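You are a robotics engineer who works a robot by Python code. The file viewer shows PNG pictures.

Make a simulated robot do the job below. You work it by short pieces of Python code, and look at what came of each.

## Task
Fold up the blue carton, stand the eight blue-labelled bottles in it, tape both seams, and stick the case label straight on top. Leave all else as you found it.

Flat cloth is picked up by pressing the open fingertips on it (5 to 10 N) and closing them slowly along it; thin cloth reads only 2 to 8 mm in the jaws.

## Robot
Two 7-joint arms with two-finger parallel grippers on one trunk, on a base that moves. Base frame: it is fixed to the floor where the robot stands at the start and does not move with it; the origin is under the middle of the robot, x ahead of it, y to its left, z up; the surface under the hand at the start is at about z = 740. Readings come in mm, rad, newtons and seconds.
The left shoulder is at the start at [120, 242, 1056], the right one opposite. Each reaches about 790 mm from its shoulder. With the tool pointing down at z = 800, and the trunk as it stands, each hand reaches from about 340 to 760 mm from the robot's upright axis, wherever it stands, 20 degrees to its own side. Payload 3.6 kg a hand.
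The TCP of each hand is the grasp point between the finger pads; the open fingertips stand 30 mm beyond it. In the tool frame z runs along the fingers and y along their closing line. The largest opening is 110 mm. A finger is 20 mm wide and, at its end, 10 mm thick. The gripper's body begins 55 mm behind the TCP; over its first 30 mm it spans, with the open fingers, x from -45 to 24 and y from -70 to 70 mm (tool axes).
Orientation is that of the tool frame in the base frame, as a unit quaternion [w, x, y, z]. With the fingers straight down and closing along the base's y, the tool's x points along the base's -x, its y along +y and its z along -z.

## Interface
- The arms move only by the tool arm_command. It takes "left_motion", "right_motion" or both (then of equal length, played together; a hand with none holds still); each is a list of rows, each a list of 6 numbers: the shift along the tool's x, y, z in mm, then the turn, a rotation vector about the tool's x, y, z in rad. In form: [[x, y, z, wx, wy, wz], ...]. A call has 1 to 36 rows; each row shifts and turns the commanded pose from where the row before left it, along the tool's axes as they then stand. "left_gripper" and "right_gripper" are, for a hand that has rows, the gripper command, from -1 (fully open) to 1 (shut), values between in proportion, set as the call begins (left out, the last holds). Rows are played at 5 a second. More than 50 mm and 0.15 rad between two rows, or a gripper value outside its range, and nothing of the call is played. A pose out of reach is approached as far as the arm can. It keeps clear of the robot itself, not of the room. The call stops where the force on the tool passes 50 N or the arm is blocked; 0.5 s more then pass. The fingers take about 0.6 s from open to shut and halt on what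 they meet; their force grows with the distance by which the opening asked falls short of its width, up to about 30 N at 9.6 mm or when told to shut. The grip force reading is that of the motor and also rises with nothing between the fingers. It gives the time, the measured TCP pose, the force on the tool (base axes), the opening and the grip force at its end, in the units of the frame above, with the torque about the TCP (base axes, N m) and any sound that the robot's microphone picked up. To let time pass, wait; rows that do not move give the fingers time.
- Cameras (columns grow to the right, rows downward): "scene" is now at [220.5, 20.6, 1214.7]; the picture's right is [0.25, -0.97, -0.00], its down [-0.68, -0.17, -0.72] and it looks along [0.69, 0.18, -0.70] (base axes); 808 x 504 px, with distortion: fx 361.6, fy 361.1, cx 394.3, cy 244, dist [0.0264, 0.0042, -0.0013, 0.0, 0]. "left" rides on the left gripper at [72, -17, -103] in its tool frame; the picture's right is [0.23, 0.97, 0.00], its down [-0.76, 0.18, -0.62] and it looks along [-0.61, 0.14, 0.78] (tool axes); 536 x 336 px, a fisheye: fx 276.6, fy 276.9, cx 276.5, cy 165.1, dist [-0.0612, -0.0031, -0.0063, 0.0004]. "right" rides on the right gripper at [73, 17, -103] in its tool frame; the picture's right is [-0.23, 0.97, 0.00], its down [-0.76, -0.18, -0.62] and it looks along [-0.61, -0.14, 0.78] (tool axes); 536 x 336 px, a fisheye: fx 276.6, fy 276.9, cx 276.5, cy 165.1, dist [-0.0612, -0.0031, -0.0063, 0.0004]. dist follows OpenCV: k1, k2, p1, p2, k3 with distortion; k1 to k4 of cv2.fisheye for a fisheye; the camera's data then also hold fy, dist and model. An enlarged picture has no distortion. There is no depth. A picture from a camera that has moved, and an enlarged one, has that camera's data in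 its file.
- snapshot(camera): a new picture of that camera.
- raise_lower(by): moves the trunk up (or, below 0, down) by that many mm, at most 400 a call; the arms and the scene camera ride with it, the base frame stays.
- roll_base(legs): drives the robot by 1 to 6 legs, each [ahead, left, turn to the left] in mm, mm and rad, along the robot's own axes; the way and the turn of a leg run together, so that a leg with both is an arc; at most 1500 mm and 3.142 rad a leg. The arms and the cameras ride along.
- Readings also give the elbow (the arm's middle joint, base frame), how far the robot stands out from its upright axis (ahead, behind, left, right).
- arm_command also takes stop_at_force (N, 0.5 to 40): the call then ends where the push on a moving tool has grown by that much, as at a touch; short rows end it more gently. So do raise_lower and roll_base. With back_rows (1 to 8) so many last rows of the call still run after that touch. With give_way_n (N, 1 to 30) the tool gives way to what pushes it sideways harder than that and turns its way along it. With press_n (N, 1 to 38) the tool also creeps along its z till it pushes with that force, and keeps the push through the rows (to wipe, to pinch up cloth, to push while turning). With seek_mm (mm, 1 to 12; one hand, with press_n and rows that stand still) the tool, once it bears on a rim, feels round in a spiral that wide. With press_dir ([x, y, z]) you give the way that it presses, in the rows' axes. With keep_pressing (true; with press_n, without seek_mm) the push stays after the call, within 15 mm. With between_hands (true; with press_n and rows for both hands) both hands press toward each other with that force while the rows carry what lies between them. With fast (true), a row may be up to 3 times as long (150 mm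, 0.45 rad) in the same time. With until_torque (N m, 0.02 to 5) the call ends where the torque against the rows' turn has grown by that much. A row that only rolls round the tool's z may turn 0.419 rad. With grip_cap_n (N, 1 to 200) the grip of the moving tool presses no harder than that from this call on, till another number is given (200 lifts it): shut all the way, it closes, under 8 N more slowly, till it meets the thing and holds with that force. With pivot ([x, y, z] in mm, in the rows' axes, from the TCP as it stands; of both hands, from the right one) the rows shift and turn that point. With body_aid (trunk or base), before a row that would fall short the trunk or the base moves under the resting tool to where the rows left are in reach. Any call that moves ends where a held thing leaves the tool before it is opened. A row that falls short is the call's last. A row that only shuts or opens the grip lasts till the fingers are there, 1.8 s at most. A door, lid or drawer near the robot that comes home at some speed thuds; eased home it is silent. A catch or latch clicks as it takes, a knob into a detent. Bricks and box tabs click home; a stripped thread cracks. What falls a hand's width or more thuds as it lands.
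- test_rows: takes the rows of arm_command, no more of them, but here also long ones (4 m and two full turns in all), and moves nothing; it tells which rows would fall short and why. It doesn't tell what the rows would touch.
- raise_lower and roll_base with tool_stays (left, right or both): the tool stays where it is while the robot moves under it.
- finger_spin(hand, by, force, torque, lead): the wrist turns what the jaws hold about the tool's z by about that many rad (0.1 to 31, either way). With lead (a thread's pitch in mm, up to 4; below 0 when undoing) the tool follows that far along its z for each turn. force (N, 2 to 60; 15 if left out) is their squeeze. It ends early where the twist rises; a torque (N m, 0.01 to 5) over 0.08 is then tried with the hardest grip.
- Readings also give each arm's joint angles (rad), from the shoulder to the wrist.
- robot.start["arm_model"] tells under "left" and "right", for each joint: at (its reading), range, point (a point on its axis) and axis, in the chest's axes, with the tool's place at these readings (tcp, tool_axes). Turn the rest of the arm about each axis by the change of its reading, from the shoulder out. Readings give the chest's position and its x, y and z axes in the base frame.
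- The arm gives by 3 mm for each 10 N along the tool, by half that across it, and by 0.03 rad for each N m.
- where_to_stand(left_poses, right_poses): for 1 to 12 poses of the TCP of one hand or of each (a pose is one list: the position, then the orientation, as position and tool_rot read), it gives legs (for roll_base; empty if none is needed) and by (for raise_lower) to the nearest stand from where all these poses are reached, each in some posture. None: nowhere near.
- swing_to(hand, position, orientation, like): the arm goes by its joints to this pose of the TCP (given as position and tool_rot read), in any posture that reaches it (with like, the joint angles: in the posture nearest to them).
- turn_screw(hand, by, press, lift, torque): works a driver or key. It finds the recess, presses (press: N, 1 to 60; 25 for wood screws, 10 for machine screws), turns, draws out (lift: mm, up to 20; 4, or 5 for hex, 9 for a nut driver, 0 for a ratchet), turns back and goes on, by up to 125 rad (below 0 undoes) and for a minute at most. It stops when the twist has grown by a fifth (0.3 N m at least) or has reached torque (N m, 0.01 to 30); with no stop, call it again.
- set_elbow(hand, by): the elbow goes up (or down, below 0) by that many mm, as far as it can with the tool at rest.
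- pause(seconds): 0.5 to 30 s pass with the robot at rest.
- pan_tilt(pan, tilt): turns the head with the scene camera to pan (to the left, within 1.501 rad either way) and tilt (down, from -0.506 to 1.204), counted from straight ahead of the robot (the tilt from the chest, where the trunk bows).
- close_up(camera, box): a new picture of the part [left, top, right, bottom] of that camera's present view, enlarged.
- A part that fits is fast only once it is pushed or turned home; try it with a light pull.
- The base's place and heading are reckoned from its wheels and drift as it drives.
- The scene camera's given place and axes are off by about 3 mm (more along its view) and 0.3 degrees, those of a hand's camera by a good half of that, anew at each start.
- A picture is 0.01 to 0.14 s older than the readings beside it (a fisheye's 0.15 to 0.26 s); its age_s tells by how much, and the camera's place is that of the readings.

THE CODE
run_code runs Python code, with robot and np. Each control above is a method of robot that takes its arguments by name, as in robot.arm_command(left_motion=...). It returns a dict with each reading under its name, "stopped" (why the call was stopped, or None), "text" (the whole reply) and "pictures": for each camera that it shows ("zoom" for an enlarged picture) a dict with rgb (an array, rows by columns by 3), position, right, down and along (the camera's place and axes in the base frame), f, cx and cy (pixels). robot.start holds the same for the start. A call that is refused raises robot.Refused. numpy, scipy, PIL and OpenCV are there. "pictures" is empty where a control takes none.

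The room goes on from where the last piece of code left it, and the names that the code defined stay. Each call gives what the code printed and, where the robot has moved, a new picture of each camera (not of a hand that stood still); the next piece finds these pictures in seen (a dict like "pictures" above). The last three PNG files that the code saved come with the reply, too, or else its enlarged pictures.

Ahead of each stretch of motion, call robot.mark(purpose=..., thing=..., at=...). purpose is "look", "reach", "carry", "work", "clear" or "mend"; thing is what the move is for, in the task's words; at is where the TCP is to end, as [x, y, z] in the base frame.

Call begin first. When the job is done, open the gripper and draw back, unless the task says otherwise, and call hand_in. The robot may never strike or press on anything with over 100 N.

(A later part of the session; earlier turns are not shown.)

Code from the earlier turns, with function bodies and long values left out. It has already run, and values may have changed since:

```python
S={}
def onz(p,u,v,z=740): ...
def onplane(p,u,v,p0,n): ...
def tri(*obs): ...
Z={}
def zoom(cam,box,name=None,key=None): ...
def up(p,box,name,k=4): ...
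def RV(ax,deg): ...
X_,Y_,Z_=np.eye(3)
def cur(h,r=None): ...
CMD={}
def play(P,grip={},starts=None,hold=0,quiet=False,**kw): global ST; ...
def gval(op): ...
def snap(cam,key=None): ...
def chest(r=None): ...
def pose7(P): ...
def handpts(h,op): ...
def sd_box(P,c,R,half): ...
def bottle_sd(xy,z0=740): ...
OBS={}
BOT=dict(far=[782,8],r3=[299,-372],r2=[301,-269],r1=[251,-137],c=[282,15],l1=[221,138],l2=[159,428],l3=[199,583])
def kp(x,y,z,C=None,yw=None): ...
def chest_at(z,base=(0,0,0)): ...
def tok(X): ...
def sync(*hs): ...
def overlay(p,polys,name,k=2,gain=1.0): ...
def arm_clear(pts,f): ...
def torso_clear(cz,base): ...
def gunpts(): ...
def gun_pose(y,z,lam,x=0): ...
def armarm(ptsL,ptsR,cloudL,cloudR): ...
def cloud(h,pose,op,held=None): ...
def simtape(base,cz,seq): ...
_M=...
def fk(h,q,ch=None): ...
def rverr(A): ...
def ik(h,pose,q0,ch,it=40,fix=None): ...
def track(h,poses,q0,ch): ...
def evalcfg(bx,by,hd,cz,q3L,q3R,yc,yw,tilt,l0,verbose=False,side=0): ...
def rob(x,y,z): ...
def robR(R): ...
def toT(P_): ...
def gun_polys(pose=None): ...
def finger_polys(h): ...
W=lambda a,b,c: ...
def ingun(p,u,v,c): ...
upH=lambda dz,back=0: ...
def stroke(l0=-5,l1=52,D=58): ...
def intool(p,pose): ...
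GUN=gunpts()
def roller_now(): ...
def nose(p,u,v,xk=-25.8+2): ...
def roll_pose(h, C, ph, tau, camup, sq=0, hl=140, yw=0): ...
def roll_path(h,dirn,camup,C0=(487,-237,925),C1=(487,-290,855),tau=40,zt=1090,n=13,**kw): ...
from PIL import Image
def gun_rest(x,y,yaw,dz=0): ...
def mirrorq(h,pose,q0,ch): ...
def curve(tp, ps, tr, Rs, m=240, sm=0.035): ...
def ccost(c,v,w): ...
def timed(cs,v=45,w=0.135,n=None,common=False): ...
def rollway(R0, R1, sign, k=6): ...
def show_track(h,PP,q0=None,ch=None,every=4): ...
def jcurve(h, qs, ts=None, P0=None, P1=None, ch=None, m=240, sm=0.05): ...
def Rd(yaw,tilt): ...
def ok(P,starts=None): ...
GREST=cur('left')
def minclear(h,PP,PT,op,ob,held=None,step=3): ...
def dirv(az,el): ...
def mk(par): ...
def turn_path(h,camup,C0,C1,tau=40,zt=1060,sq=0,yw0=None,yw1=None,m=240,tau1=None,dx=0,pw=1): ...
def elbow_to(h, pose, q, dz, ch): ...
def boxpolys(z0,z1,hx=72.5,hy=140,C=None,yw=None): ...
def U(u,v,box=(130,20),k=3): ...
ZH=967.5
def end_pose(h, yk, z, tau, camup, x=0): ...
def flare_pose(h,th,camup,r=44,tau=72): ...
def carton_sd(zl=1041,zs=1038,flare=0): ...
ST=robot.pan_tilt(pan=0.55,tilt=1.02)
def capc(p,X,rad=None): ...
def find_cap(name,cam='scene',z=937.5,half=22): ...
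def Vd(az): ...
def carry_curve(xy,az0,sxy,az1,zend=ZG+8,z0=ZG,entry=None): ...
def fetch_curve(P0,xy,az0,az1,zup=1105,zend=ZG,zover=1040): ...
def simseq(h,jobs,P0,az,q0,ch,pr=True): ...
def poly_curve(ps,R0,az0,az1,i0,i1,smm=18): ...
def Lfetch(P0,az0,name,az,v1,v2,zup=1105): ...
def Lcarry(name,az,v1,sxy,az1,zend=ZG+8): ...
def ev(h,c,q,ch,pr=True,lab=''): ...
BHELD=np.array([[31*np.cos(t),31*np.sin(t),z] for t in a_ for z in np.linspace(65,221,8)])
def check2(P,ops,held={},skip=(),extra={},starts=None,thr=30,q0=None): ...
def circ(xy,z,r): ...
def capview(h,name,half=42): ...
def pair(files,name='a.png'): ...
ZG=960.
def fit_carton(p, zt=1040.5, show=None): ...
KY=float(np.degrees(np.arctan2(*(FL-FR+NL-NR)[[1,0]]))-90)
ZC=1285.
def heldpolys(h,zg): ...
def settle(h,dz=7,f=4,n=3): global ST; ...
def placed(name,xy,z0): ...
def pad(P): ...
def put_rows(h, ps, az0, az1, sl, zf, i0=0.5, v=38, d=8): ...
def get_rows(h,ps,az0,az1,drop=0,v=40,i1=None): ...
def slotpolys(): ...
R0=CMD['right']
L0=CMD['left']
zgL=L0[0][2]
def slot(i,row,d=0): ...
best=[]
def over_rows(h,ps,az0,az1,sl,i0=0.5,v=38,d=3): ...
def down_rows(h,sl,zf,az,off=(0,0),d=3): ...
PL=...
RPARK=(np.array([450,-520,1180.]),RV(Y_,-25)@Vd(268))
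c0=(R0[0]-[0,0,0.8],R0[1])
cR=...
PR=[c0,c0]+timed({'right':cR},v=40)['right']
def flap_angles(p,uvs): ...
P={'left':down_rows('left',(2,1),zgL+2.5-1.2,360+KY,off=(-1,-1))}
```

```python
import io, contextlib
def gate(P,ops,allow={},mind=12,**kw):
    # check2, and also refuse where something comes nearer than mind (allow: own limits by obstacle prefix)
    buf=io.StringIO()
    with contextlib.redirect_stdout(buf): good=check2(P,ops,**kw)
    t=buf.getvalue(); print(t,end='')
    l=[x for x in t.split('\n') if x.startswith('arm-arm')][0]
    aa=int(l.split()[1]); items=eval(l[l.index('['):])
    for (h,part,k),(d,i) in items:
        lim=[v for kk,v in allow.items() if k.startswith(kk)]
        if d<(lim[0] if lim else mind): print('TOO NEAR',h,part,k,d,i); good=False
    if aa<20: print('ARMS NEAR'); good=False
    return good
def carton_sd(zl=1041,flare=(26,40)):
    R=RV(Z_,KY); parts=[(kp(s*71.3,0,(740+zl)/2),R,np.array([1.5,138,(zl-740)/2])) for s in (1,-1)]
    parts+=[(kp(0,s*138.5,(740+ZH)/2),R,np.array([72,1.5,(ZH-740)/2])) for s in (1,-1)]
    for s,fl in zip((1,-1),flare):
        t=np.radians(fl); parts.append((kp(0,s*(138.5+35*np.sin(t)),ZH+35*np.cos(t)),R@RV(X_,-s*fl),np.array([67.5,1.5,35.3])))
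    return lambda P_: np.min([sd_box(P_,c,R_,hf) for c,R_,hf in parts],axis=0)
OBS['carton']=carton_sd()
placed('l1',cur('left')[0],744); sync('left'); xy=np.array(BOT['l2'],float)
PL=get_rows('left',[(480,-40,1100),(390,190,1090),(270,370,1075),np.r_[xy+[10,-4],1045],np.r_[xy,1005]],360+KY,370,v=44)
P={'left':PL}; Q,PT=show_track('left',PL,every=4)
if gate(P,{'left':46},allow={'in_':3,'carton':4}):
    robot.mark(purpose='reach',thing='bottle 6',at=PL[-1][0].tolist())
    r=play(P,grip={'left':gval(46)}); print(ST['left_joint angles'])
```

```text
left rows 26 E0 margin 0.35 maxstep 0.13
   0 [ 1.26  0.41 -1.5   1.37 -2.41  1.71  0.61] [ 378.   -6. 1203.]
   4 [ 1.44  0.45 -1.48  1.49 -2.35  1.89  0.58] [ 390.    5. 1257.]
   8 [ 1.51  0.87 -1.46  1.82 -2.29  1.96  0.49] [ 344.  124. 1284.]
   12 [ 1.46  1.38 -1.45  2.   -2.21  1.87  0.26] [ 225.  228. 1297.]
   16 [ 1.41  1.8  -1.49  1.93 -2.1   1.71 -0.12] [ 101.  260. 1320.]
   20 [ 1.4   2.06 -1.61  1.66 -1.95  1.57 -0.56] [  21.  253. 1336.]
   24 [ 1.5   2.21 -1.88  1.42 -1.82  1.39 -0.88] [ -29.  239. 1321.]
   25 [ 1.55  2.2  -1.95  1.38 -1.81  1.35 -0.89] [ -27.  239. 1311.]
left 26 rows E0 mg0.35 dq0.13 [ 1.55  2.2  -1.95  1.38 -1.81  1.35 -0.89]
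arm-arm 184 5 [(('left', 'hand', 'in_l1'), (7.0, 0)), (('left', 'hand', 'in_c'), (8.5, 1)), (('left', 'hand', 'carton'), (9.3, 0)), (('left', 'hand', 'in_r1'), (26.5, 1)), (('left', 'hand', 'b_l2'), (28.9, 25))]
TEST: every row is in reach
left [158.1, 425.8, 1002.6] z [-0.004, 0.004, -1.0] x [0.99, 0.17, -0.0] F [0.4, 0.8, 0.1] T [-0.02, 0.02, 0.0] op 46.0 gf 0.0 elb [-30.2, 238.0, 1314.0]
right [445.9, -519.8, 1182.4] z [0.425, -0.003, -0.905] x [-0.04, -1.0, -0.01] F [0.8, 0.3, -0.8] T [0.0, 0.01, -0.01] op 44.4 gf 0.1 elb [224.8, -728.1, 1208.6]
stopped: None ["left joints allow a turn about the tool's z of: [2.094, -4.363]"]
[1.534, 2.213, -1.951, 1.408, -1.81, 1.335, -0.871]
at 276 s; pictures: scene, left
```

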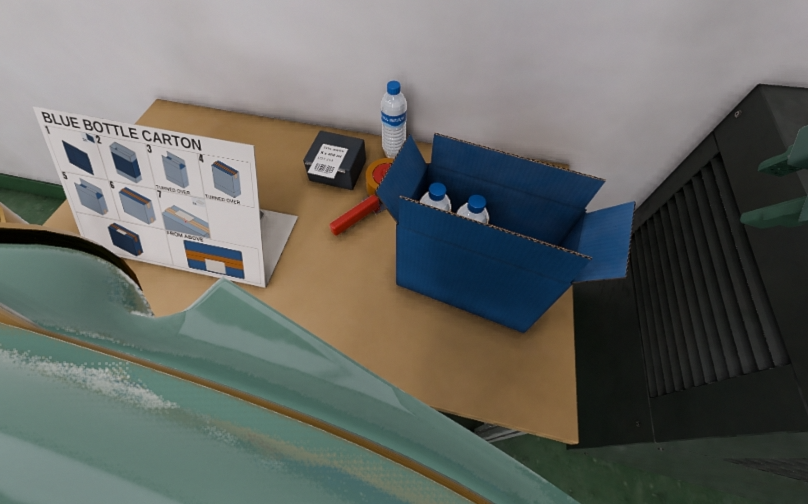

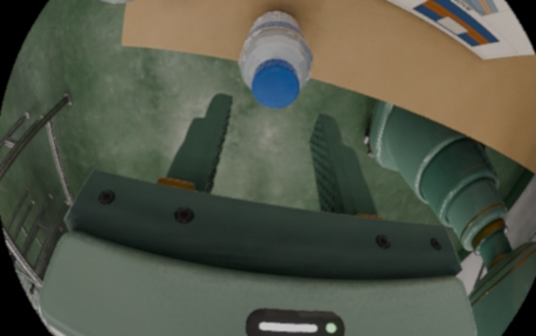

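```python
def cap_by_left(name):
    p=snap('left'); u,v,a=capc(p,np.r_[BOT[name],937.5]); X=onz(p,u,v,936.5); R_=cur('left')[1]
    X=X+1.2*R_[:,1]-0.7*R_[:,0]; print(name,X,BOT[name],a,(u,v)); return X[:2]
xy=cap_by_left('l2'); BOT['l2']=xy.tolist(); OBS['b_l2']=bottle_sd(xy); sync('left'); L0=CMD['left']
P=timed({'left':poly_curve([L0[0],np.r_[xy,985],np.r_[xy,ZG]],L0[1],370,370,0,1,smm=4)},n=4)
if gate(P,{'left':58},mind=8):
    robot.mark(purpose='reach',thing='bottle 6',at=P['left'][-1][0].tolist())
    r=play(P,grip={'left':gval(58)})
sync('left'); L0=CMD['left']; zgL=L0[0][2]; del OBS['b_l2']
PL=[L0]*3+over_rows('left',[L0[0]+[0,0,110],(250,340,1240),(400,120,ZC+5),(450,-80,ZC+10)],370,180+KY,(3,-1),i0=0.6,d=5,v=42)
P={'left':PL}; Q,PT=show_track('left',PL+[(np.r_[slot(3,-1),z],PL[-1][1]) for z in (1200,1100,1000,964)],every=4)
good=gate(P,{'left':30},held={'left':BHELD})
```

```text
l2 [160.86 427.49 936.5 ] [159, 428] 1653 (np.float64(275.2026618269812), np.float64(84.80580762250453))
left 4 rows E0 mg0.36 dq0.06 [ 1.65  2.16 -2.12  1.33 -1.79  1.24 -0.86]
arm-arm 371 0 [(('left', 'hand', 'b_l2'), (12.0, 3))]
TEST: every row is in reach
left [161.4, 428.0, 960.1] z [0.006, -0.003, -1.0] x [0.98, 0.18, 0.01] F [1.1, -0.1, 0.7] T [0.01, 0.01, -0.01] op 58.3 gf 0.1 elb [-15.4, 243.7, 1290.8]
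right [445.9, -519.7, 1182.4] z [0.425, -0.003, -0.905] x [-0.04, -1.0, -0.01] F [0.8, -0.9, 0.4] T [-0.01, 0.01, 0.0] op 44.4 gf 0.1 elb [224.8, -728.1, 1208.6]
stopped: None ["left joints allow a turn about the tool's z of: [2.094, -4.189]"]
left rows 35 E109 margin 0.00 maxstep 0.29
   0 [ 1.64  2.16 -2.12  1.32 -1.77  1.23 -0.86] [ -15.  245. 1289.]
   4 [ 1.5   2.21 -1.92  1.4  -1.78  1.35 -0.89] [ -27.  241. 1317.]
   8 [ 1.21  2.3  -1.47  1.61 -1.77  1.6  -1.33] [ -34.  227. 1385.]
   12 [ 0.98  2.31 -1.05  1.72 -1.74  1.84 -1.76] [ -11.  218. 1433.]
   16 [ 0.81  2.18 -0.68  1.91 -1.73  1.92 -1.92] [  40.  228. 1442.]
   20 [ 0.27  2.02  0.02  1.91 -1.74  2.   -2.11] [ 137.  225. 1447.]
   24 [-0.25  2.23  0.54  1.92 -1.49  1.78 -2.25] [ 214.  167. 1492.]
   28 [-0.6   2.5   0.92  1.79 -1.43  1.73 -2.51] [ 290.   84. 1503.]
   32 [-1.05  2.53  0.93  1.93 -1.69  1.32 -2.21] [ 360.   62. 1410.]
   34 [-1.15  2.57  0.71  1.84 -1.75  0.92 -1.99] [ 372.   54. 1381.]
left 31 rows E0 mg0.03 dq0.20 [-0.79  2.53  1.12  1.76 -1.56  1.78 -2.55]
arm-arm 225 30 [(('left', 'held', 'carton'), (16.6, 30))]
TEST: every row is in reach
at 277 s; pictures: scene, left
```

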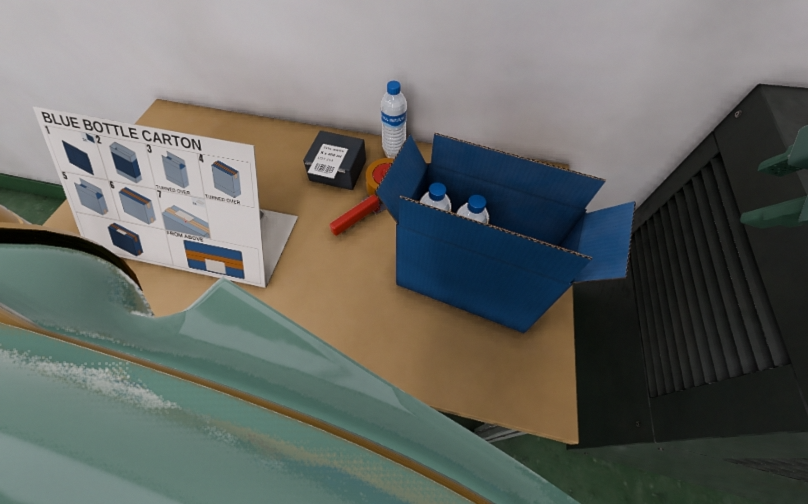

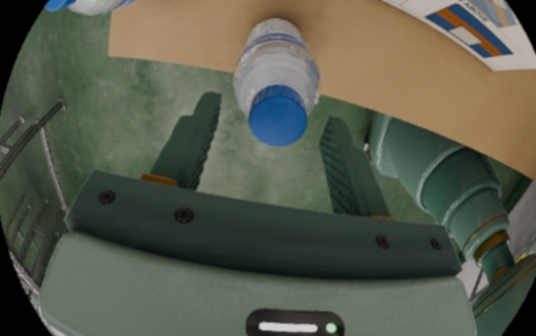

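```python
PL=[L0]*3+over_rows('left',[L0[0]+[2,-2,45],(235,290,1085),(315,130,1100),(385,10,1130),(415,-35,ZC+12)],370,180+KY,(3,-1),i0=1.0,d=5,v=42)
P={'left':PL}; Q,PT=show_track('left',PL+[(np.r_[slot(3,-1),z],PL[-1][1]) for z in (1200,1100,1000,964)],every=4)
good=gate(P,{'left':30},held={'left':BHELD},thr=50)
Qm=track('left',PL,np.array(ST['left_joint angles']),chest())
if good and Qm[3]>0.03 and Q[-1][0]>0.5:
    robot.mark(purpose='carry',thing='bottle 6 into the carton',at=np.r_[slot(3,-1),965].tolist())
    r=play(P,grip={'left':1}); print(CMD['left'][0],ST['left_joint angles'])
    pz=zoom('left',[130,0,420,180],None,'h2'); overlay(pz,heldpolys('left',zgL)+slotpolys(),'a.png',k=2,gain=1.6)
```

```text
left rows 35 E0 margin 0.17 maxstep 0.26
   0 [ 1.64  2.16 -2.12  1.32 -1.77  1.23 -0.86] [ -15.  245. 1289.]
   4 [ 1.5   2.21 -1.93  1.45 -1.8   1.33 -0.87] [ -28.  240. 1317.]
   8 [ 1.32  2.27 -1.64  1.92 -1.89  1.43 -1.01] [ -37.  232. 1360.]
   12 [ 1.23  2.14 -1.44  2.23 -1.97  1.51 -1.1 ] [   5.  246. 1366.]
   16 [ 1.16  1.79 -1.19  2.34 -2.09  1.74 -1.23] [ 110.  260. 1335.]
   20 [ 1.3   1.36 -1.02  2.25 -2.28  2.24 -1.72] [ 227.  229. 1293.]
   24 [ 1.83  1.13 -1.22  2.02 -2.37  2.68 -2.47] [ 285.  188. 1348.]
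   28 [ 1.83  0.74 -1.25  1.81 -2.36  2.59 -2.75] [ 359.   93. 1364.]
   32 [ 1.28  0.7  -1.19  1.93 -2.59  2.26 -2.64] [ 360.   83. 1230.]
   34 [ 1.    0.66 -1.24  1.8  -2.69  1.95 -2.57] [ 332.   78. 1160.]
left 31 rows E0 mg0.17 dq0.20 [ 1.78  0.64 -1.26  1.76 -2.36  2.52 -2.81]
arm-arm 225 30 [(('left', 'held', 'carton'), (16.6, 30)), (('left', 'held', 'card'), (22.3, 15))]
TEST: every row is in reach
left [459.7, -190.7, 1272.8] z [-0.002, -0.002, -1.0] x [-1.0, 0.02, 0.0] F [-0.2, 0.7, -4.8] T [-0.06, 0.01, -0.03] op 30.7 gf 30.0 elb [364.8, 71.1, 1383.2]
right [446.4, -519.7, 1182.3] z [0.425, -0.003, -0.905] x [-0.04, -1.0, -0.01] F [0.6, 0.5, 0.2] T [-0.01, -0.01, 0.0] op 44.4 gf 0.0 elb [226.1, -725.6, 1207.5]
stopped: None ["left joints allow a turn about the tool's z of: [0.349, -5.934]"]
[ 458.63 -189.65 1275.  ] [1.911, 0.663, -1.433, 1.761, -2.133, 2.309, -2.676]
at 284 s; pictures: scene, left, a.png
```

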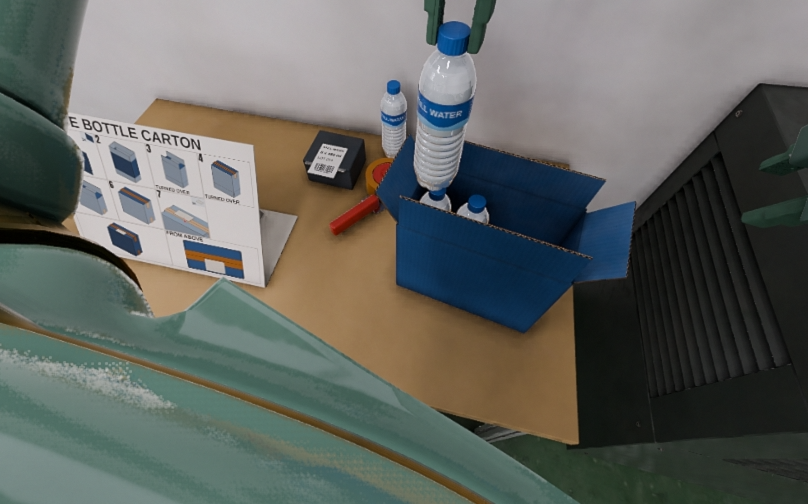

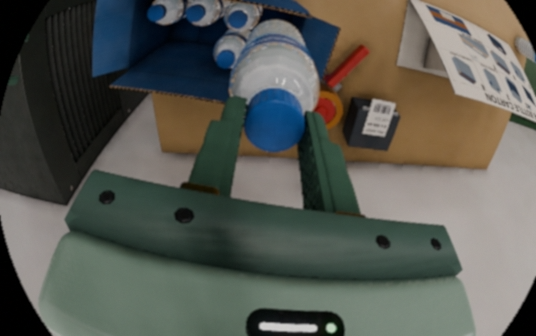

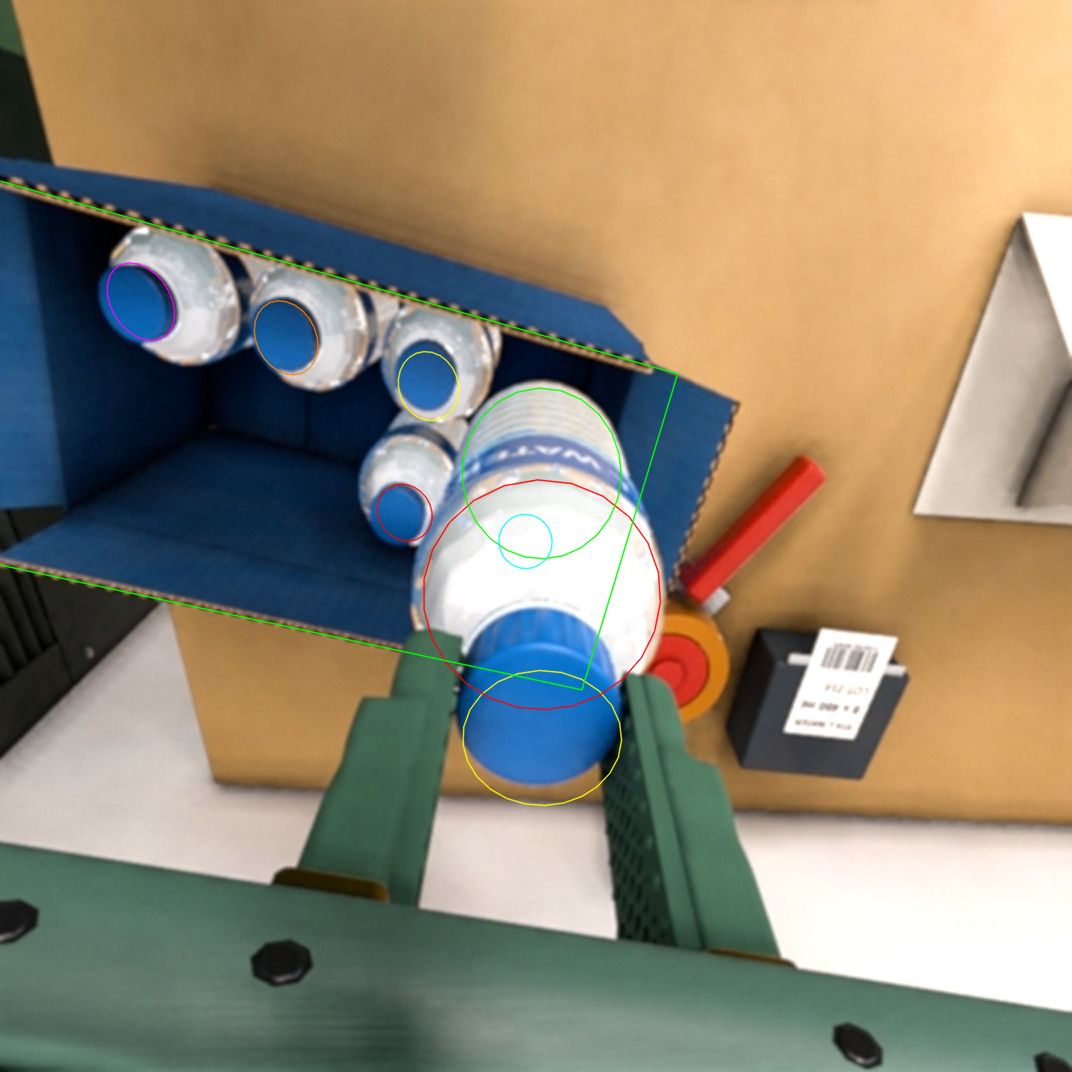

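```python
S['lab_top1']=Z['h2']
sync('left'); P={'left':down_rows('left',(3,-1),zgL+7.3-1.5,180+KY,off=(1.5,0),d=4)}
if gate(P,{'left':30},held={'left':BHELD},mind=-1.5):
    robot.mark(purpose='carry',thing='bottle 6 into the carton',at=P['left'][-1][0].tolist())
    r=play(P); print(CMD['left'][0],zgL,ST['left_joint angles'])
```

```text
left 12 rows E0 mg0.34 dq0.08 [ 1.23  0.7  -1.53  1.8  -2.45  1.72 -2.39]
arm-arm 222 1 [(('left', 'held', 'in_r1'), (1.1, 4)), (('left', 'held', 'in_c'), (1.6, 4)), (('left', 'hand', 'carton'), (2.2, 11)), (('left', 'held', 'carton'), (5.5, 11)), (('left', 'hand', 'in_r1'), (16.8, 11)), (('left', 'hand', 'in_c'), (26.4, 11))]
TEST: every row is in reach
left [455.5, -182.9, 967.1] z [-0.002, 0.0, -1.0] x [-1.0, 0.02, 0.0] F [-0.9, 0.0, -3.6] T [0.0, 0.0, -0.01] op 30.7 gf 29.9 elb [351.3, 82.3, 1215.3]
right [446.3, -520.0, 1182.3] z [0.425, -0.003, -0.905] x [-0.04, -1.0, -0.01] F [-0.3, 0.7, 0.0] T [-0.01, -0.02, -0.03] op 44.4 gf 0.1 elb [221.6, -725.1, 1205.6]
stopped: None ["left joints allow a turn about the tool's z of: [0.873, -5.585]"]
[ 455.23 -184.55  965.9 ] 960.1 [1.225, 0.693, -1.55, 1.784, -2.436, 1.689, -2.386]
at 287 s; pictures: scene, left
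```

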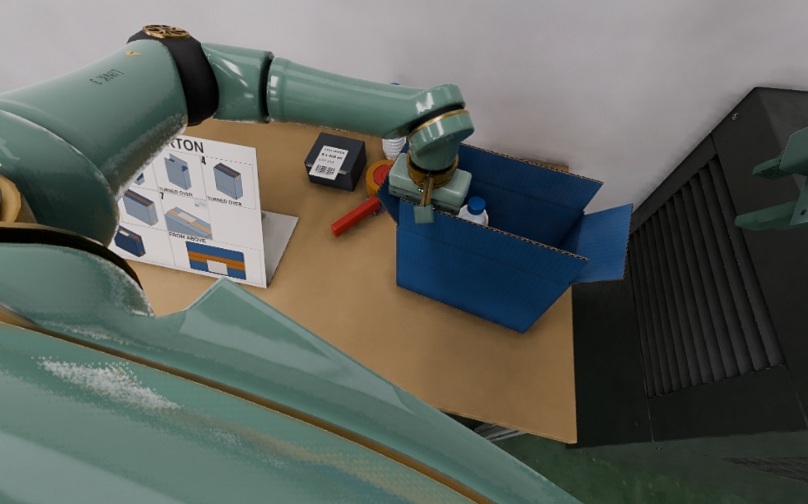

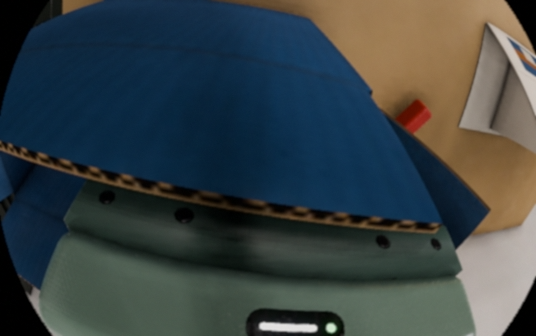

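```python
ZT2=973.5
def tape_way(zt=ZT2,l1=58,D=58):
    W_=[(-160,zt-D,-7),(-150,zt-D,-7),(-150,zt-20,-7),(-152,zt+12,0),(-135,zt+11,7),(-80,zt+10,25),(0,zt+10,40),(80,zt+10,l1-4),(140,zt+11,l1),(151,zt+4,l1),(150,zt-25,l1),(150,zt-D,l1),(150,zt-D,38),(180,zt-D+10,38),(205,zt+45,25)]
    out=[]
    for a,b in zip(W_[:-1],W_[1:]):
        for t in (0,0.5): out.append(gun_pose(*(np.array(a)*(1-t)+np.array(b)*t)))
    return out
ob3={k:OBS[k] for k in ('card','disp')}
for l1 in (58,54,50):
    PP=tape_way(l1=l1); H=np.vstack(list(handpts('left',22).values())+[GUN])
    print(l1,[ (k,round(min(f(P_[0]+H@P_[1].T).min() for P_ in PP),1)) for k,f in ob3.items()])
for base,cz in [((2.7,-283.7,-0.179),1309),((0,-338,-0.175),1250),((0,-338,-0.175),1309),((15,-320,0),1309),((15,-320,0),1250),((15,-360,0),1309),((10,-340,-0.09),1309)]:
    ch_=chest_at(cz,base); PP=tape_way()
    for q0 in ([1.6,0.8,-1.6,1.7,-1.6,1.1,-1.7],[1.1,0.6,-1.2,1.7,-1.6,1.1,-1.7]):
        q=ik('left',PP[0],q0,ch_,it=100)[0]; Q,PT,E,mg,dq=track('left',PP,q,ch_); rg=_M['left']['rg']
        j=np.unravel_index(np.argmin(np.minimum(Q-rg[:,0],rg[:,1]-Q)),Q.shape)
        print(base,cz,'E%.0f mg%.2f'%(E,mg),[int(x) for x in j],Q[0],Q[22],minclear('left',PP,PT,22,ob3,step=4))
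```

```text
58 [('card', np.float64(39.3)), ('disp', np.float64(214.4))]
54 [('card', np.float64(56.6)), ('disp', np.float64(214.4))]
50 [('card', np.float64(74.5)), ('disp', np.float64(214.4))]
(2.7, -283.7, -0.179) 1309 E169 mg0.00 [0, 1] [ 1.74 -0.4  -2.01  1.23 -2.81  1.82 -1.83] [-0.6   1.17  0.19  2.08 -2.86  0.06 -1.31] (39.3, 'card', 22)
(2.7, -283.7, -0.179) 1309 E169 mg0.00 [0, 1] [ 1.74 -0.4  -2.01  1.23 -2.81  1.82 -1.83] [-0.6   1.17  0.19  2.08 -2.86  0.06 -1.31] (39.3, 'card', 22)
(0, -338, -0.175) 1250 E52 mg0.00 [11, 4] [ 2.18 -0.31 -2.13  1.58 -2.42  1.64 -1.56] [ 1.85  1.88 -2.2   2.09 -2.85 -0.12 -1.03] (39.3, 'card', 22)
(0, -338, -0.175) 1250 E51 mg0.00 [11, 4] [ 2.08 -0.26 -2.05  1.58 -2.58  1.78 -1.67] [ 1.85  1.88 -2.2   2.09 -2.85 -0.12 -1.03] (39.3, 'card', 22)
(0, -338, -0.175) 1309 E123 mg0.00 [10, 2] [ 1.99 -0.35 -2.22  1.5  -2.52  1.61 -1.5 ] [-0.61  1.03  0.35  1.96 -1.32  0.28 -3.  ] (39.3, 'card', 22)
(0, -338, -0.175) 1309 E123 mg0.00 [10, 2] [ 1.9  -0.29 -2.13  1.5  -2.67  1.74 -1.61] [-0.61  1.03  0.35  1.96 -1.32  0.28 -3.  ] (39.3, 'card', 22)
(15, -320, 0) 1309 E108 mg0.00 [0, 1] [ 1.72 -0.4  -1.96  1.29 -2.86  1.81 -1.85] [-0.13  0.99 -0.06  1.94 -1.66  0.41 -2.82] (39.3, 'card', 22)
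(15, -320, 0) 1309 E108 mg0.00 [0, 1] [ 1.72 -0.4  -1.96  1.29 -2.86  1.81 -1.85] [-0.13  0.99 -0.06  1.94 -1.66  0.41 -2.82] (39.3, 'card', 22)
(15, -320, 0) 1250 E280 mg0.00 [0, 1] [ 1.87 -0.4  -1.84  1.37 -2.86  1.92 -1.96] [ 2.15  1.53 -2.57  2.09 -1.42 -0.18 -2.34] (39.3, 'card', 22)
(15, -320, 0) 1250 E280 mg0.00 [0, 1] [ 1.87 -0.4  -1.84  1.37 -2.86  1.92 -1.96] [ 2.15  1.53 -2.57  2.09 -1.42 -0.18 -2.34] (39.3, 'card', 22)
(15, -360, 0) 1309 E128 mg0.00 [0, 1] [ 1.88 -0.4  -2.08  1.47 -2.71  1.7  -1.66] [-0.21  1.05  0.03  1.85 -1.42  0.42 -3.  ] (39.3, 'card', 22)
(15, -360, 0) 1309 E128 mg0.00 [0, 1] [ 1.88 -0.4  -2.08  1.47 -2.71  1.7  -1.66] [-0.21  1.05  0.03  1.85 -1.42  0.42 -3.  ] (39.3, 'card', 22)
(10, -340, -0.09) 1309 E148 mg0.00 [0, 1] [ 1.93 -0.4  -2.14  1.45 -2.6   1.66 -1.59] [-0.37  0.94  0.24  1.93 -1.52  0.47 -3.  ] (39.3, 'card', 22)
(10, -340, -0.09) 1309 E122 mg0.00 [10, 4] [ 1.89 -0.38 -2.11  1.45 -2.66  1.71 -1.63] [-0.5   1.31  0.07  1.93 -2.86 -0.14 -1.13] (39.3, 'card', 22)
at 287 s; pictures: none, as the robot has not moved
```

```python
for base,cz in [((2.7,-283.7,-0.179),1309),((0,-338,-0.175),1250),((0,-338,-0.175),1309),((15,-320,0),1309),((15,-320,0),1250),((15,-360,0),1309),((15,-360,0),1250),((10,-340,-0.09),1309),((10,-340,-0.09),1250),((-20,-380,0),1250)]:
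    ch_=chest_at(cz,base); PP=tape_way()
    for q0 in ([1.6,0.8,-1.6,1.7,0.6,-1.5,1.3],):
        q=ik('left',PP[0],q0,ch_,it=100)[0]; Q,PT,E,mg,dq=track('left',PP,q,ch_); rg=_M['left']['rg']
        j=np.unravel_index(np.argmin(np.minimum(Q-rg[:,0],rg[:,1]-Q)),Q.shape)
        print(base,cz,'E%.0f mg%.2f dq%.2f'%(E,mg,dq),[int(x) for x in j],Q[0],Q[22],minclear('left',PP,PT,22,ob3,step=4))
        shR=fk('right',ST['right_joint angles'],ch_)[2][1]; shL=PT[0][1]
        print('    F1 by right %.0f, F2 by left %.0f, F1 by left %.0f, gun %.0f'%(np.linalg.norm(np.r_[slot(0,1),1155]-shR),np.linalg.norm(np.r_[slot(1,1),1152]-shL),np.linalg.norm(np.r_[slot(0,1),1155]-shL),np.linalg.norm(GREST[0]-190*GREST[1][:,2]-shL)))
for j4 in (0.04,0.3,0.5,0.8,1.0,2.4,2.51):
    pts=fk('left',[1,1,-1,j4,0,0,0])[2]; print(j4,round(np.linalg.norm(pts[5]-pts[1])),end='; ')
```

```text
(2.7, -283.7, -0.179) 1309 E95 mg0.00 dq0.85 [15, 6] [ 1.26 -0.32 -1.47  1.23  0.97 -2.21  2.25] [ 2.17  1.8  -2.57  2.16 -0.67 -0.17  3.  ] (39.3, 'card', 22)
    F1 by right 558, F2 by left 532, F1 by left 566, gun 542
(0, -338, -0.175) 1250 E22 mg0.00 dq0.37 [12, 3] [ 1.21 -0.19 -1.25  1.58  1.14 -2.66  2.36] [-0.09  0.41  0.73  2.09  1.74 -1.38  0.79] (39.3, 'card', 22)
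    F1 by right 553, F2 by left 483, F1 by left 514, gun 509
(0, -338, -0.175) 1309 E0 mg0.00 dq1.15 [20, 2] [ 1.2  -0.14 -1.43  1.5   1.02 -2.37  2.32] [ 1.98  1.73 -2.57  1.95  1.03  0.31  1.13] (39.3, 'card', 22)
    F1 by right 576, F2 by left 510, F1 by left 539, gun 556
(15, -320, 0) 1309 E0 mg0.01 dq0.44 [0, 1] [ 1.29 -0.39 -1.57  1.28  1.   -2.13  2.22] [ 0.18  1.34 -0.62  1.94  0.84  0.07  1.37] (39.3, 'card', 22)
    F1 by right 516, F2 by left 545, F1 by left 576, gun 568
(15, -320, 0) 1250 E0 mg0.00 dq0.27 [0, 1] [ 1.53 -0.4  -1.56  1.36  1.27 -2.25  2.34] [ 0.31  0.01  0.69  2.09  1.65 -1.94  0.88] (39.3, 'card', 22)
    F1 by right 491, F2 by left 520, F1 by left 553, gun 521
(15, -360, 0) 1309 E0 mg0.13 dq0.60 [12, 3] [ 1.22 -0.26 -1.51  1.47  0.99 -2.25  2.24] [ 0.    1.35 -0.42  1.85  0.05  0.2   2.1 ] (39.3, 'card', 22)
    F1 by right 531, F2 by left 528, F1 by left 555, gun 577
(15, -360, 0) 1250 E0 mg0.06 dq0.38 [12, 3] [ 1.3  -0.29 -1.38  1.55  1.15 -2.49  2.3 ] [-0.14  0.84  0.32  2.    1.78 -0.84  0.67] (39.3, 'card', 22)
    F1 by right 507, F2 by left 503, F1 by left 532, gun 531
(10, -340, -0.09) 1309 E14 mg0.00 dq2.24 [15, 6] [ 1.21 -0.23 -1.47  1.45  1.   -2.3   2.28] [ 1.92  1.56 -2.57  1.93  1.21  0.4   0.97] (39.3, 'card', 22)
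    F1 by right 548, F2 by left 520, F1 by left 549, gun 562
(10, -340, -0.09) 1250 E0 mg0.00 dq0.40 [12, 3] [ 1.26 -0.26 -1.32  1.53  1.14 -2.56  2.33] [-0.23  0.7   0.5   2.08  1.72 -0.96  0.74] (39.3, 'card', 22)
    F1 by right 524, F2 by left 494, F1 by left 525, gun 515
(-20, -380, 0) 1250 E0 mg0.00 dq2.20 [19, 4] [ 1.37 -0.2  -1.4   1.53  1.11 -2.31  2.19] [ 0.13  1.43 -0.37  1.83  2.86 -0.26 -0.36] (39.3, 'card', 22)
    F1 by right 546, F2 by left 527, F1 by left 552, gun 564
0.04 601; 0.3 602; 0.5 596; 0.8 575; 1.0 555; 2.4 273; 2.51 243;
at 287 s; pictures: none, as the robot has not moved
```

```python
def tape_way(zt=ZT2,l1=58,D=58,lm=(7,34)):
    W_=[(-160,zt-D,-7),(-150,zt-D,-7),(-150,zt-20,-7),(-152,zt+12,-3),(-135,zt+11,0),(-85,zt+10,lm[0]),(-30,zt+10,(lm[0]+lm[1])/2),(25,zt+10,lm[1]),(80,zt+10,(lm[1]+l1)/2),(140,zt+11,l1),(151,zt+4,l1),(150,zt-25,l1),(150,zt-D,l1),(150,zt-D,38),(180,zt-D+10,38),(205,zt+45,25)]
    out=[]
    for a,b in zip(W_[:-1],W_[1:]):
        for t in (0,0.5): out.append(gun_pose(*(np.array(a)*(1-t)+np.array(b)*t)))
    return out+[gun_pose(*W_[-1])]
PP=tape_way(); res=[]
for cz in (1250,1309):
  for bx in (-50,-25,0,20):
    for by in (-310,-335,-360,-385):
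      for hd in (-15,-10,-5,0,5):
        ch_=chest_at(cz,(bx,by,np.radians(hd)))
        for j3 in (-1.9,-1.5,-1.1):
            q=ik('left',PP[0],[1.3,0,j3,1.5,0.8,-2,2],ch_,it=60,fix=2)
            if q[1]>1 or q[2]>0.01: continue
            Q,PT,E,mg,dq=track('left',PP,q[0],ch_)
            if E<1: res.append((round(min(mg,0.25)-0.4*dq,3),round(mg,2),round(dq,2),cz,bx,by,hd,j3,Q[0].round(2),Q[24].round(2),Q[-1].round(2)))
res.sort(key=lambda r_:-r_[0]); print(len(res))
for r_ in res[:22]: print(*r_)
```

```text
195
0.117 0.2 0.2 1250 -50 -385 -5 -1.1 [ 1.12 -0.18 -1.1   1.55  0.77 -2.33  1.89] [ 0.24  0.44  0.6   1.77  1.74 -1.51  0.71] [ 0.57  0.88  0.24  2.08  1.6  -1.79  1.2 ]
0.109 0.22 0.27 1309 -50 -385 -5 -1.1 [ 0.95 -0.17 -1.1   1.46  0.51 -2.09  1.75] [ 0.03  0.68  0.32  1.62  1.87 -1.    0.4 ] [ 0.27  1.15  0.09  2.06  1.42 -1.2   1.1 ]
0.085 0.18 0.25 1309 -25 -385 -5 -1.1 [ 0.89 -0.18 -1.1   1.54  0.51 -2.19  1.79] [-0.03  0.6   0.44  1.71  1.84 -1.1   0.44] [ 0.15  1.07  0.27  2.15  1.45 -1.32  1.11]
0.073 0.21 0.34 1309 -50 -360 -10 -1.1 [ 0.97 -0.15 -1.1   1.45  0.55 -2.15  1.84] [-0.19  0.76  0.38  1.74  1.88 -0.8   0.39] [-0.18  1.3   0.44  2.17  1.34 -1.06  1.25]
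0.061 0.15 0.22 1250 -50 -335 -10 -1.1 [ 1.15 -0.22 -1.1   1.42  0.76 -2.34  1.95] [ 0.14  0.36  0.68  1.95  1.66 -1.5   0.8 ] [ 0.48  0.89  0.3   2.23  1.58 -1.85  1.38]
0.058 0.24 0.46 1309 -50 -360 -5 -1.5 [ 1.31 -0.16 -1.5   1.35  0.94 -2.03  2.11] [ 0.83  1.43 -1.34  1.69  0.69  0.32  1.56] [ 0.63  1.44 -0.49  2.11  1.28 -0.89  1.32]
0.056 0.15 0.23 1250 -50 -360 -10 -1.1 [ 1.14 -0.15 -1.1   1.54  0.83 -2.4   1.99] [ 0.11  0.43  0.7   1.89  1.73 -1.48  0.75] [ 0.39  0.96  0.38  2.18  1.61 -1.75  1.29]
0.053 0.13 0.19 1250 -50 -360 -5 -1.1 [ 1.13 -0.25 -1.1   1.44  0.71 -2.27  1.86] [ 0.28  0.33  0.62  1.84  1.67 -1.6   0.76] [ 0.64  0.75  0.21  2.13  1.58 -1.95  1.28]
0.053 0.15 0.24 1250 -50 -385 -10 -1.1 [ 1.13 -0.07 -1.1   1.64  0.9  -2.46  2.03] [ 0.12  0.47  0.74  1.82  1.79 -1.5   0.71] [ 0.32  0.99  0.47  2.13  1.64 -1.71  1.2 ]
0.047 0.13 0.22 1250 -25 -385 -5 -1.1 [ 1.07 -0.19 -1.1   1.63  0.8  -2.46  1.97] [ 0.26  0.32  0.74  1.85  1.76 -1.72  0.77] [ 0.54  0.77  0.36  2.17  1.67 -1.98  1.26]
0.046 0.14 0.24 1309 -50 -360 -5 -1.1 [ 0.97 -0.25 -1.1   1.35  0.46 -2.04  1.74] [ 0.06  0.56  0.36  1.69  1.74 -1.08  0.49] [ 0.37  0.96  0.09  2.11  1.38 -1.43  1.16]
0.043 0.17 0.32 1309 -50 -335 -10 -1.1 [ 1.   -0.23 -1.1   1.33  0.51 -2.1   1.82] [-0.15  0.68  0.38  1.81  1.74 -0.84  0.5 ] [ 0.09  1.2   0.23  2.21  1.31 -1.23  1.32]
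0.041 0.2 0.39 1309 -50 -385 -10 -1.1 [ 0.96 -0.07 -1.1   1.56  0.6  -2.2   1.86] [-0.21  0.8   0.41  1.67  2.   -0.82  0.3 ] [-0.4   1.32  0.64  2.12  1.41 -0.98  1.14]
0.037 0.12 0.2 1309 -50 -385 0 -1.1 [ 0.94 -0.28 -1.1   1.36  0.42 -1.98  1.65] [ 0.25  0.45  0.37  1.56  1.72 -1.29  0.46] [ 0.53  0.74  0.07  1.99  1.41 -1.61  1.02]
0.036 0.12 0.22 1309 -25 -360 -5 -1.1 [ 0.91 -0.26 -1.1   1.44  0.46 -2.14  1.77] [ 0.01  0.47  0.48  1.77  1.73 -1.2   0.52] [ 0.28  0.89  0.22  2.2   1.42 -1.54  1.18]
0.033 0.1 0.17 1250 -50 -385 0 -1.1 [ 1.11 -0.28 -1.1   1.45  0.67 -2.21  1.77] [ 0.43  0.28  0.59  1.72  1.66 -1.71  0.72] [ 0.76  0.57  0.19  2.02  1.56 -2.05  1.17]
0.024 0.1 0.19 1309 -25 -385 0 -1.1 [ 0.88 -0.28 -1.1   1.45  0.41 -2.07  1.68] [ 0.21  0.37  0.49  1.65  1.71 -1.42  0.5 ] [ 0.47  0.67  0.19  2.09  1.45 -1.73  1.05]
0.012 0.1 0.21 1250 -25 -360 -5 -1.1 [ 1.08 -0.27 -1.1   1.52  0.73 -2.39  1.93] [ 0.31  0.21  0.76  1.92  1.71 -1.82  0.81] [ 0.62  0.65  0.32  2.21  1.66 -2.15  1.35]
0.007 0.1 0.22 1309 0 -360 -5 -1.1 [ 0.84 -0.28 -1.1   1.51  0.44 -2.22  1.79] [ 0.    0.35  0.6   1.85  1.73 -1.37  0.55] [ 0.24  0.78  0.35  2.28  1.47 -1.71  1.19]
0.005 0.15 0.37 1309 -50 -335 -5 -1.5 [ 1.31 -0.25 -1.5   1.22  0.91 -1.98  2.07] [ 0.54  1.38 -0.99  1.75  0.71  0.2   1.54] [ 0.7   1.36 -0.53  2.15  1.23 -1.    1.41]
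0.001 0.12 0.29 1309 -25 -335 -10 -1.1 [ 0.94 -0.24 -1.1   1.41  0.51 -2.2   1.86] [-0.2   0.58  0.48  1.88  1.72 -0.94  0.52] [-0.02  1.11  0.38  2.3   1.34 -1.33  1.32]
-0.002 0.09 0.23 1250 -50 -310 -10 -1.1 [ 1.18 -0.3  -1.1   1.3   0.7  -2.26  1.92] [ 0.23  0.21  0.71  2.01  1.6  -1.66  0.84] [ 0.61  0.69  0.26  2.26  1.58 -2.11  1.46]
at 287 s; pictures: none, as the robot has not moved
```

```python
print(OBS['wall'](np.array([[776,1,1100.],[800,1,1100.],[776,300,1100.]])))
p=S['s_turn']; print('unit corner',[onz(p,577,185,z).round() for z in (965,985,1005)])
print('table far edge',onz(p,470,267,740),onz(p,25,293,740))
ims=[Image.fromarray(S[k]['rgb']) for k in ('L','L2','R','R2')]
im=Image.new('RGB',(1616,1008))
for i,x in enumerate(ims): im.paste(x,((i%2)*808,(i//2)*504))
im.save('a.png')
```

```text
[60.23 36.52 14.23]
unit corner [array([1007., -709.,  965.]), array([ 972., -693.,  985.]), array([ 938., -676., 1005.])]
table far edge [ 904.89 -448.13  740.  ] [720.5  737.33 740.  ]
at 287 s; pictures: a.png
```

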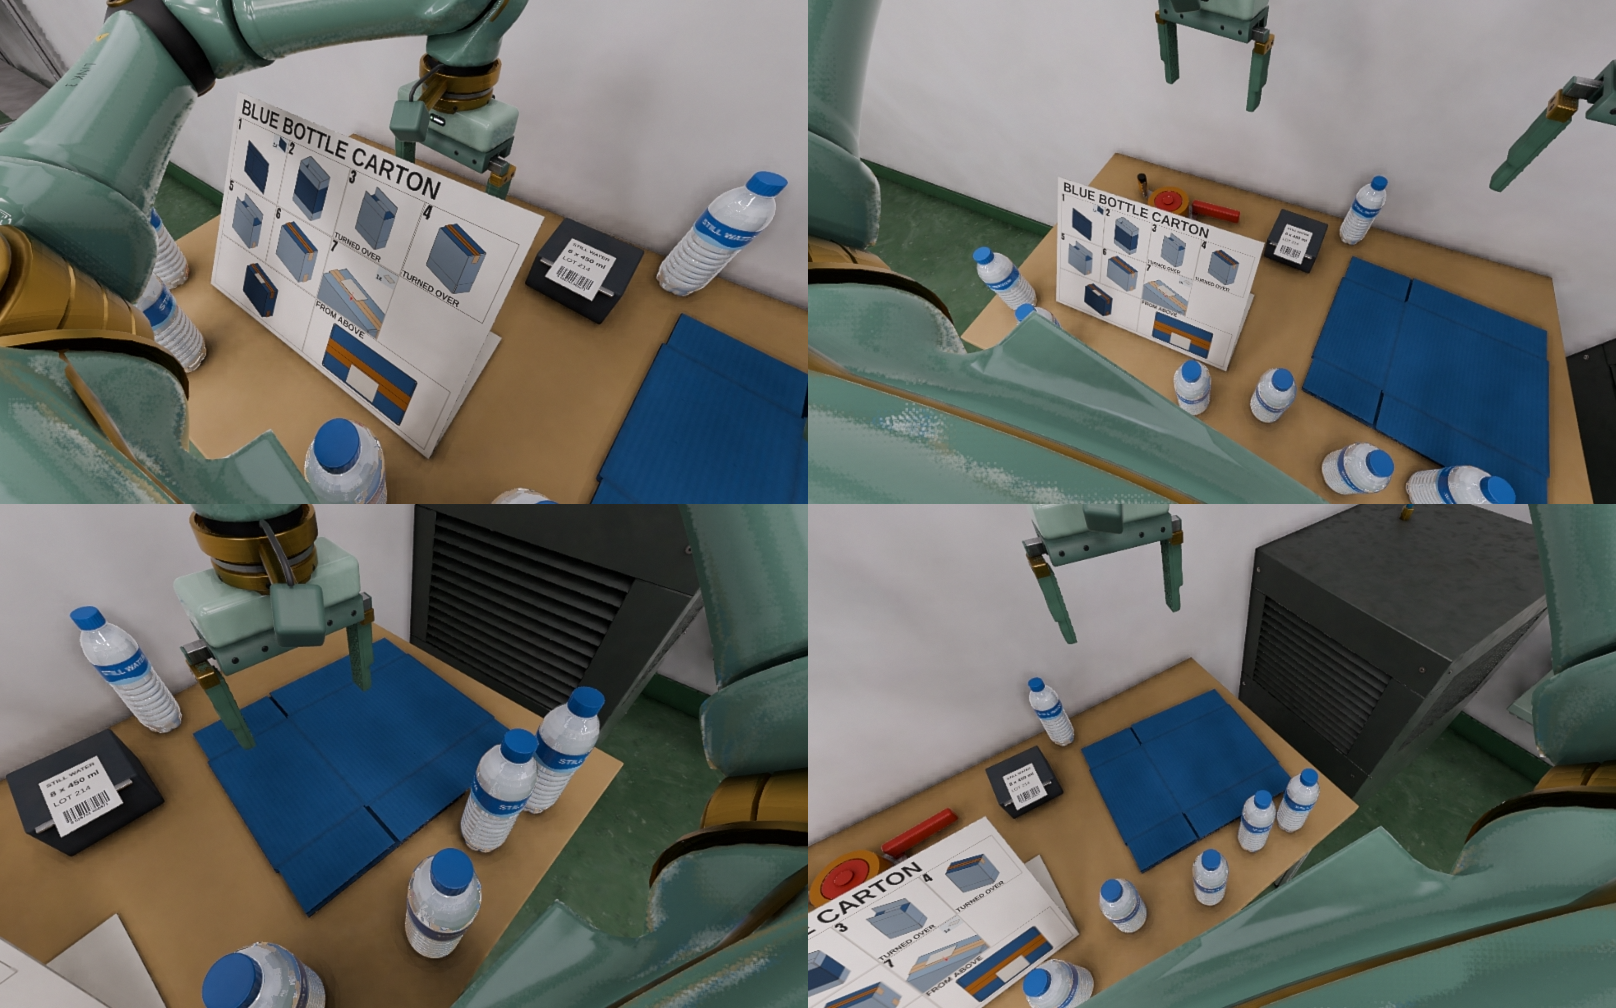

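```python
nW=RV(Z_,8.85)@X_; T0=np.array([905,-436,0.])
X,e=tri((S['R2'],449,44),(S['s_turn'],577,185),(S['bot1'],758.5,85)); print(X,e,'beyond table edge',(X-T0)@nW)
up(S['L2'],(40,140,240,280),'a.png',6)
```

```text
[ 962.42 -687.2   990.91] [0.6, 0.5, 0.8] beyond table edge 18.090886261813107
at 287 s; pictures: a.png
```

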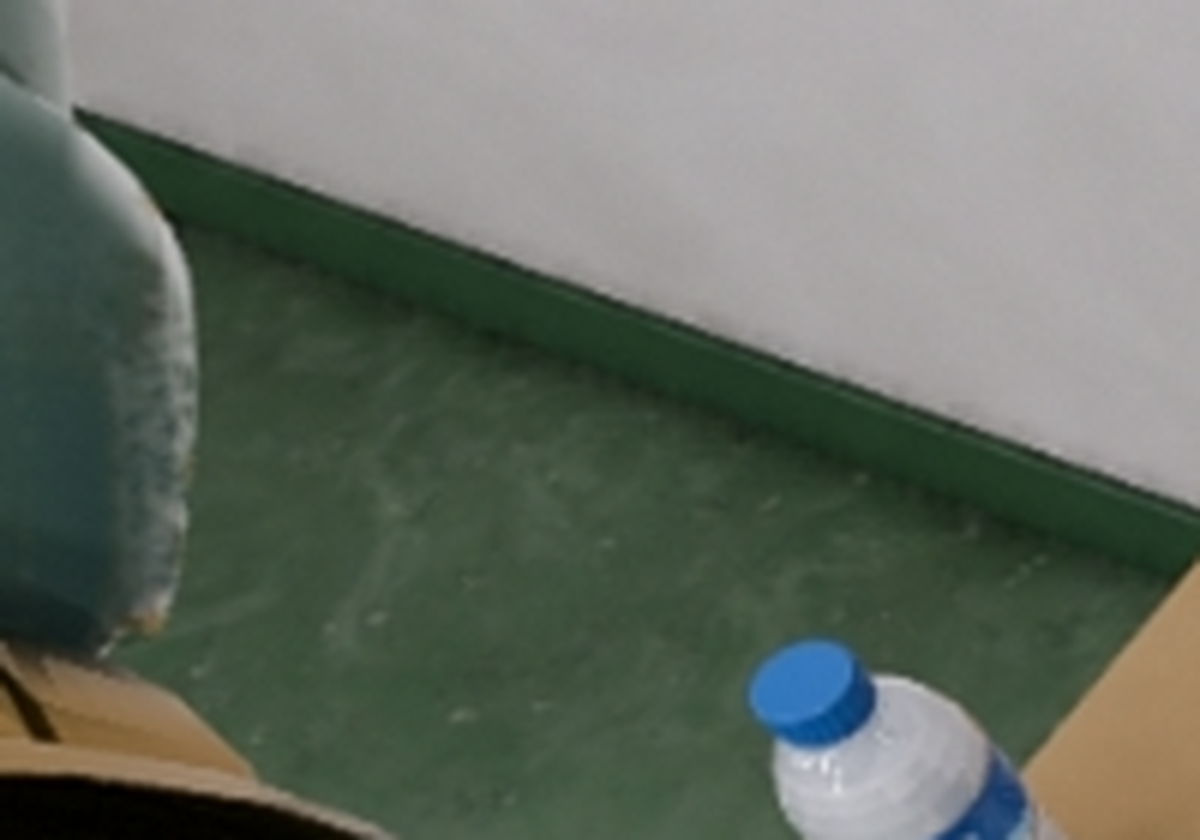

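```python
for uv in [(175,222),(500,340),(850,465),(1165,578)]:
    X=onz(S['L2'],*U(*uv,box=(40,140),k=6),0); print(X,(X-T0)@nW)
print('bottle to table edge',-(np.r_[BOT['far'],0]-T0)@nW)
# the far bottle again, from several head pictures
obs=[]
for key in ('L2','R2','s_turn','bot1'):
    u,v,a=capc(S[key],np.r_[BOT['far'],937.5]); print(key,a,onz(S[key],u,v,937))
```

```text
[ 439.11 2448.15    0.  ] -16.62586657148679
[ 501.14 2059.39    0.  ] -15.141539369788104
[ 565.87 1668.56    0.  ] -11.308147477160887
[ 620.4  1338.49    0.  ] -8.213164434202664
bottle to table edge 59.73849299585874
L2 174 [780.04   7.95 937.  ]
R2 168 [777.5    9.47 937.  ]
s_turn 128 [778.71   2.92 937.  ]
bot1 89 [784.18   5.79 937.  ]
at 287 s; pictures: none, as the robot has not moved
```

```python
OBS['wall']=lambda P_: 18-(np.asarray(P_)-T0)@nW
BOT['far']=[778.5,4]; OBS['b_far']=bottle_sd(BOT['far'])
placed('l2',cur('left')[0]+[-2,0,0],747.5); sync('left'); L0=CMD['left']
PL=get_rows('left',[rob(470,180,1135)],180+KY,235,drop=1.0,i1=2)
P={'left':PL}
if gate(P,{'left':42},allow={'in_':3,'carton':-0.5}):
    robot.mark(purpose='clear',thing='bottle 6',at=PL[-1][0].tolist())
    r=play(P,grip={'left':gval(42)}); print(ST['left_joint angles'])
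def drive_clear(way,cz=None,held={},n=8):
    # clearance of hands, arms and torso while the base goes through way=[(x,y,deg)]
    b0=np.array(ST['robot x, y, heading'],float); ch0=chest(); res={}
    pts_={h:fk(h,ST[h+'_joint angles'],ch0)[2] for h in ('left','right')}; cl={h:cloud(h,cur(h),ST[h+'_opening'],held.get(h))[::3] for h in pts_}
    ks=[b0]+[np.array([x,y,np.radians(d)]) for x,y,d in way]
    for a,b in zip(ks[:-1],ks[1:]):
        for t in np.linspace(0,1,n):
            c=a+(b-a)*t; d=(b-a)[:2]; c[:2]+=np.array([d[1],-d[0]])*np.tan((b[2]-a[2])/4)*2*t*(1-t)
            R_=RV(Z_,np.degrees(c[2]-b0[2])); T_=lambda X:(X-np.r_[b0[:2],0])@R_.T+np.r_[c[:2],0]
            for k,f in OBS.items():
                for h in pts_:
                    dd=min(f(T_(cl[h])).min(),arm_clear(T_(pts_[h]),f)); res[(h,k)]=min(res.get((h,k),1e9),round(float(dd)))
            k,dd=torso_clear(ch0[0][2],c); res[('torso',k)]=min(res.get(('torso',k),1e9),dd)
    print(sorted(res.items(),key=lambda kv:kv[1])[:6])
def legs_to(way):
    b=np.array(ST['robot x, y, heading'],float); out=[]
    for x,y,hd in way:
        dt=np.radians(hd)-b[2]; d=RV(Z_,np.degrees(-b[2]-dt/2))@np.array([x-b[0],y-b[1],0]); k=np.sinc(dt/2/np.pi)
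        out.append([float(d[0]/k),float(d[1]/k),float(dt)]); b=np.array([x,y,np.radians(hd)])
    return out
way=[(-8,-100,22),(18,80,55)]; drive_clear(way); print(legs_to(way))
ch2=chest_at(1309,(18,80,np.radians(55)))
for h,k,az in (('right','far',189),('left','l3',300)):
    q,e,r_,pts=ik(h,(np.r_[BOT[k],960],Vd(az)),ST[h+'_joint angles'],ch2,it=100); print(h,q,e,np.linalg.norm(pts[5]-pts[1]))
```

```text
left 14 rows E0 mg0.42 dq0.10 [ 1.48  0.66 -1.34  1.73 -2.4   2.14 -1.69]
arm-arm 192 13 [(('left', 'hand', 'carton'), (0.8, 0)), (('left', 'hand', 'in_l2'), (5.0, 0)), (('left', 'hand', 'in_r1'), (15.5, 1)), (('left', 'hand', 'in_c'), (27.4, 0))]
TEST: every row is in reach
left [498.2, -191.4, 1133.5] z [0.001, 0.007, -1.0] x [-0.57, -0.82, -0.01] F [-0.2, -0.2, 1.0] T [0.0, -0.03, 0.01] op 41.5 gf 0.1 elb [374.7, 67.1, 1284.5]
right [446.2, -520.1, 1182.2] z [0.425, -0.003, -0.905] x [-0.04, -1.0, -0.01] F [0.0, -0.5, 0.3] T [-0.01, 0.0, 0.0] op 44.4 gf 0.1 elb [220.9, -728.0, 1211.5]
stopped: None ["left joints allow a turn about the tool's z of: [1.396, -4.887]"]
[1.501, 0.654, -1.358, 1.73, -2.396, 2.142, -1.691]
[(('torso', 'table'), 37), (('left', 'carton'), 70), (('left', 'card'), 96), (('right', 'carton'), 113), (('right', 'card'), 135), (('left', 'in_c'), 149)]
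[[8.258551248257731, 186.28104159248343, 0.5629724354387524], [134.24835024807138, 126.42429458482042, 0.5759586531581288]]
right [ 0.61  1.21 -0.59  0.94  1.82 -1.65  0.89] 0.0009282423404188427 561.6494488625332
left [ 1.2   0.42 -1.38  1.32 -2.51  1.78 -1.68] 0.02032908604796017 509.69721403376445
at 290 s; pictures: scene, left
```

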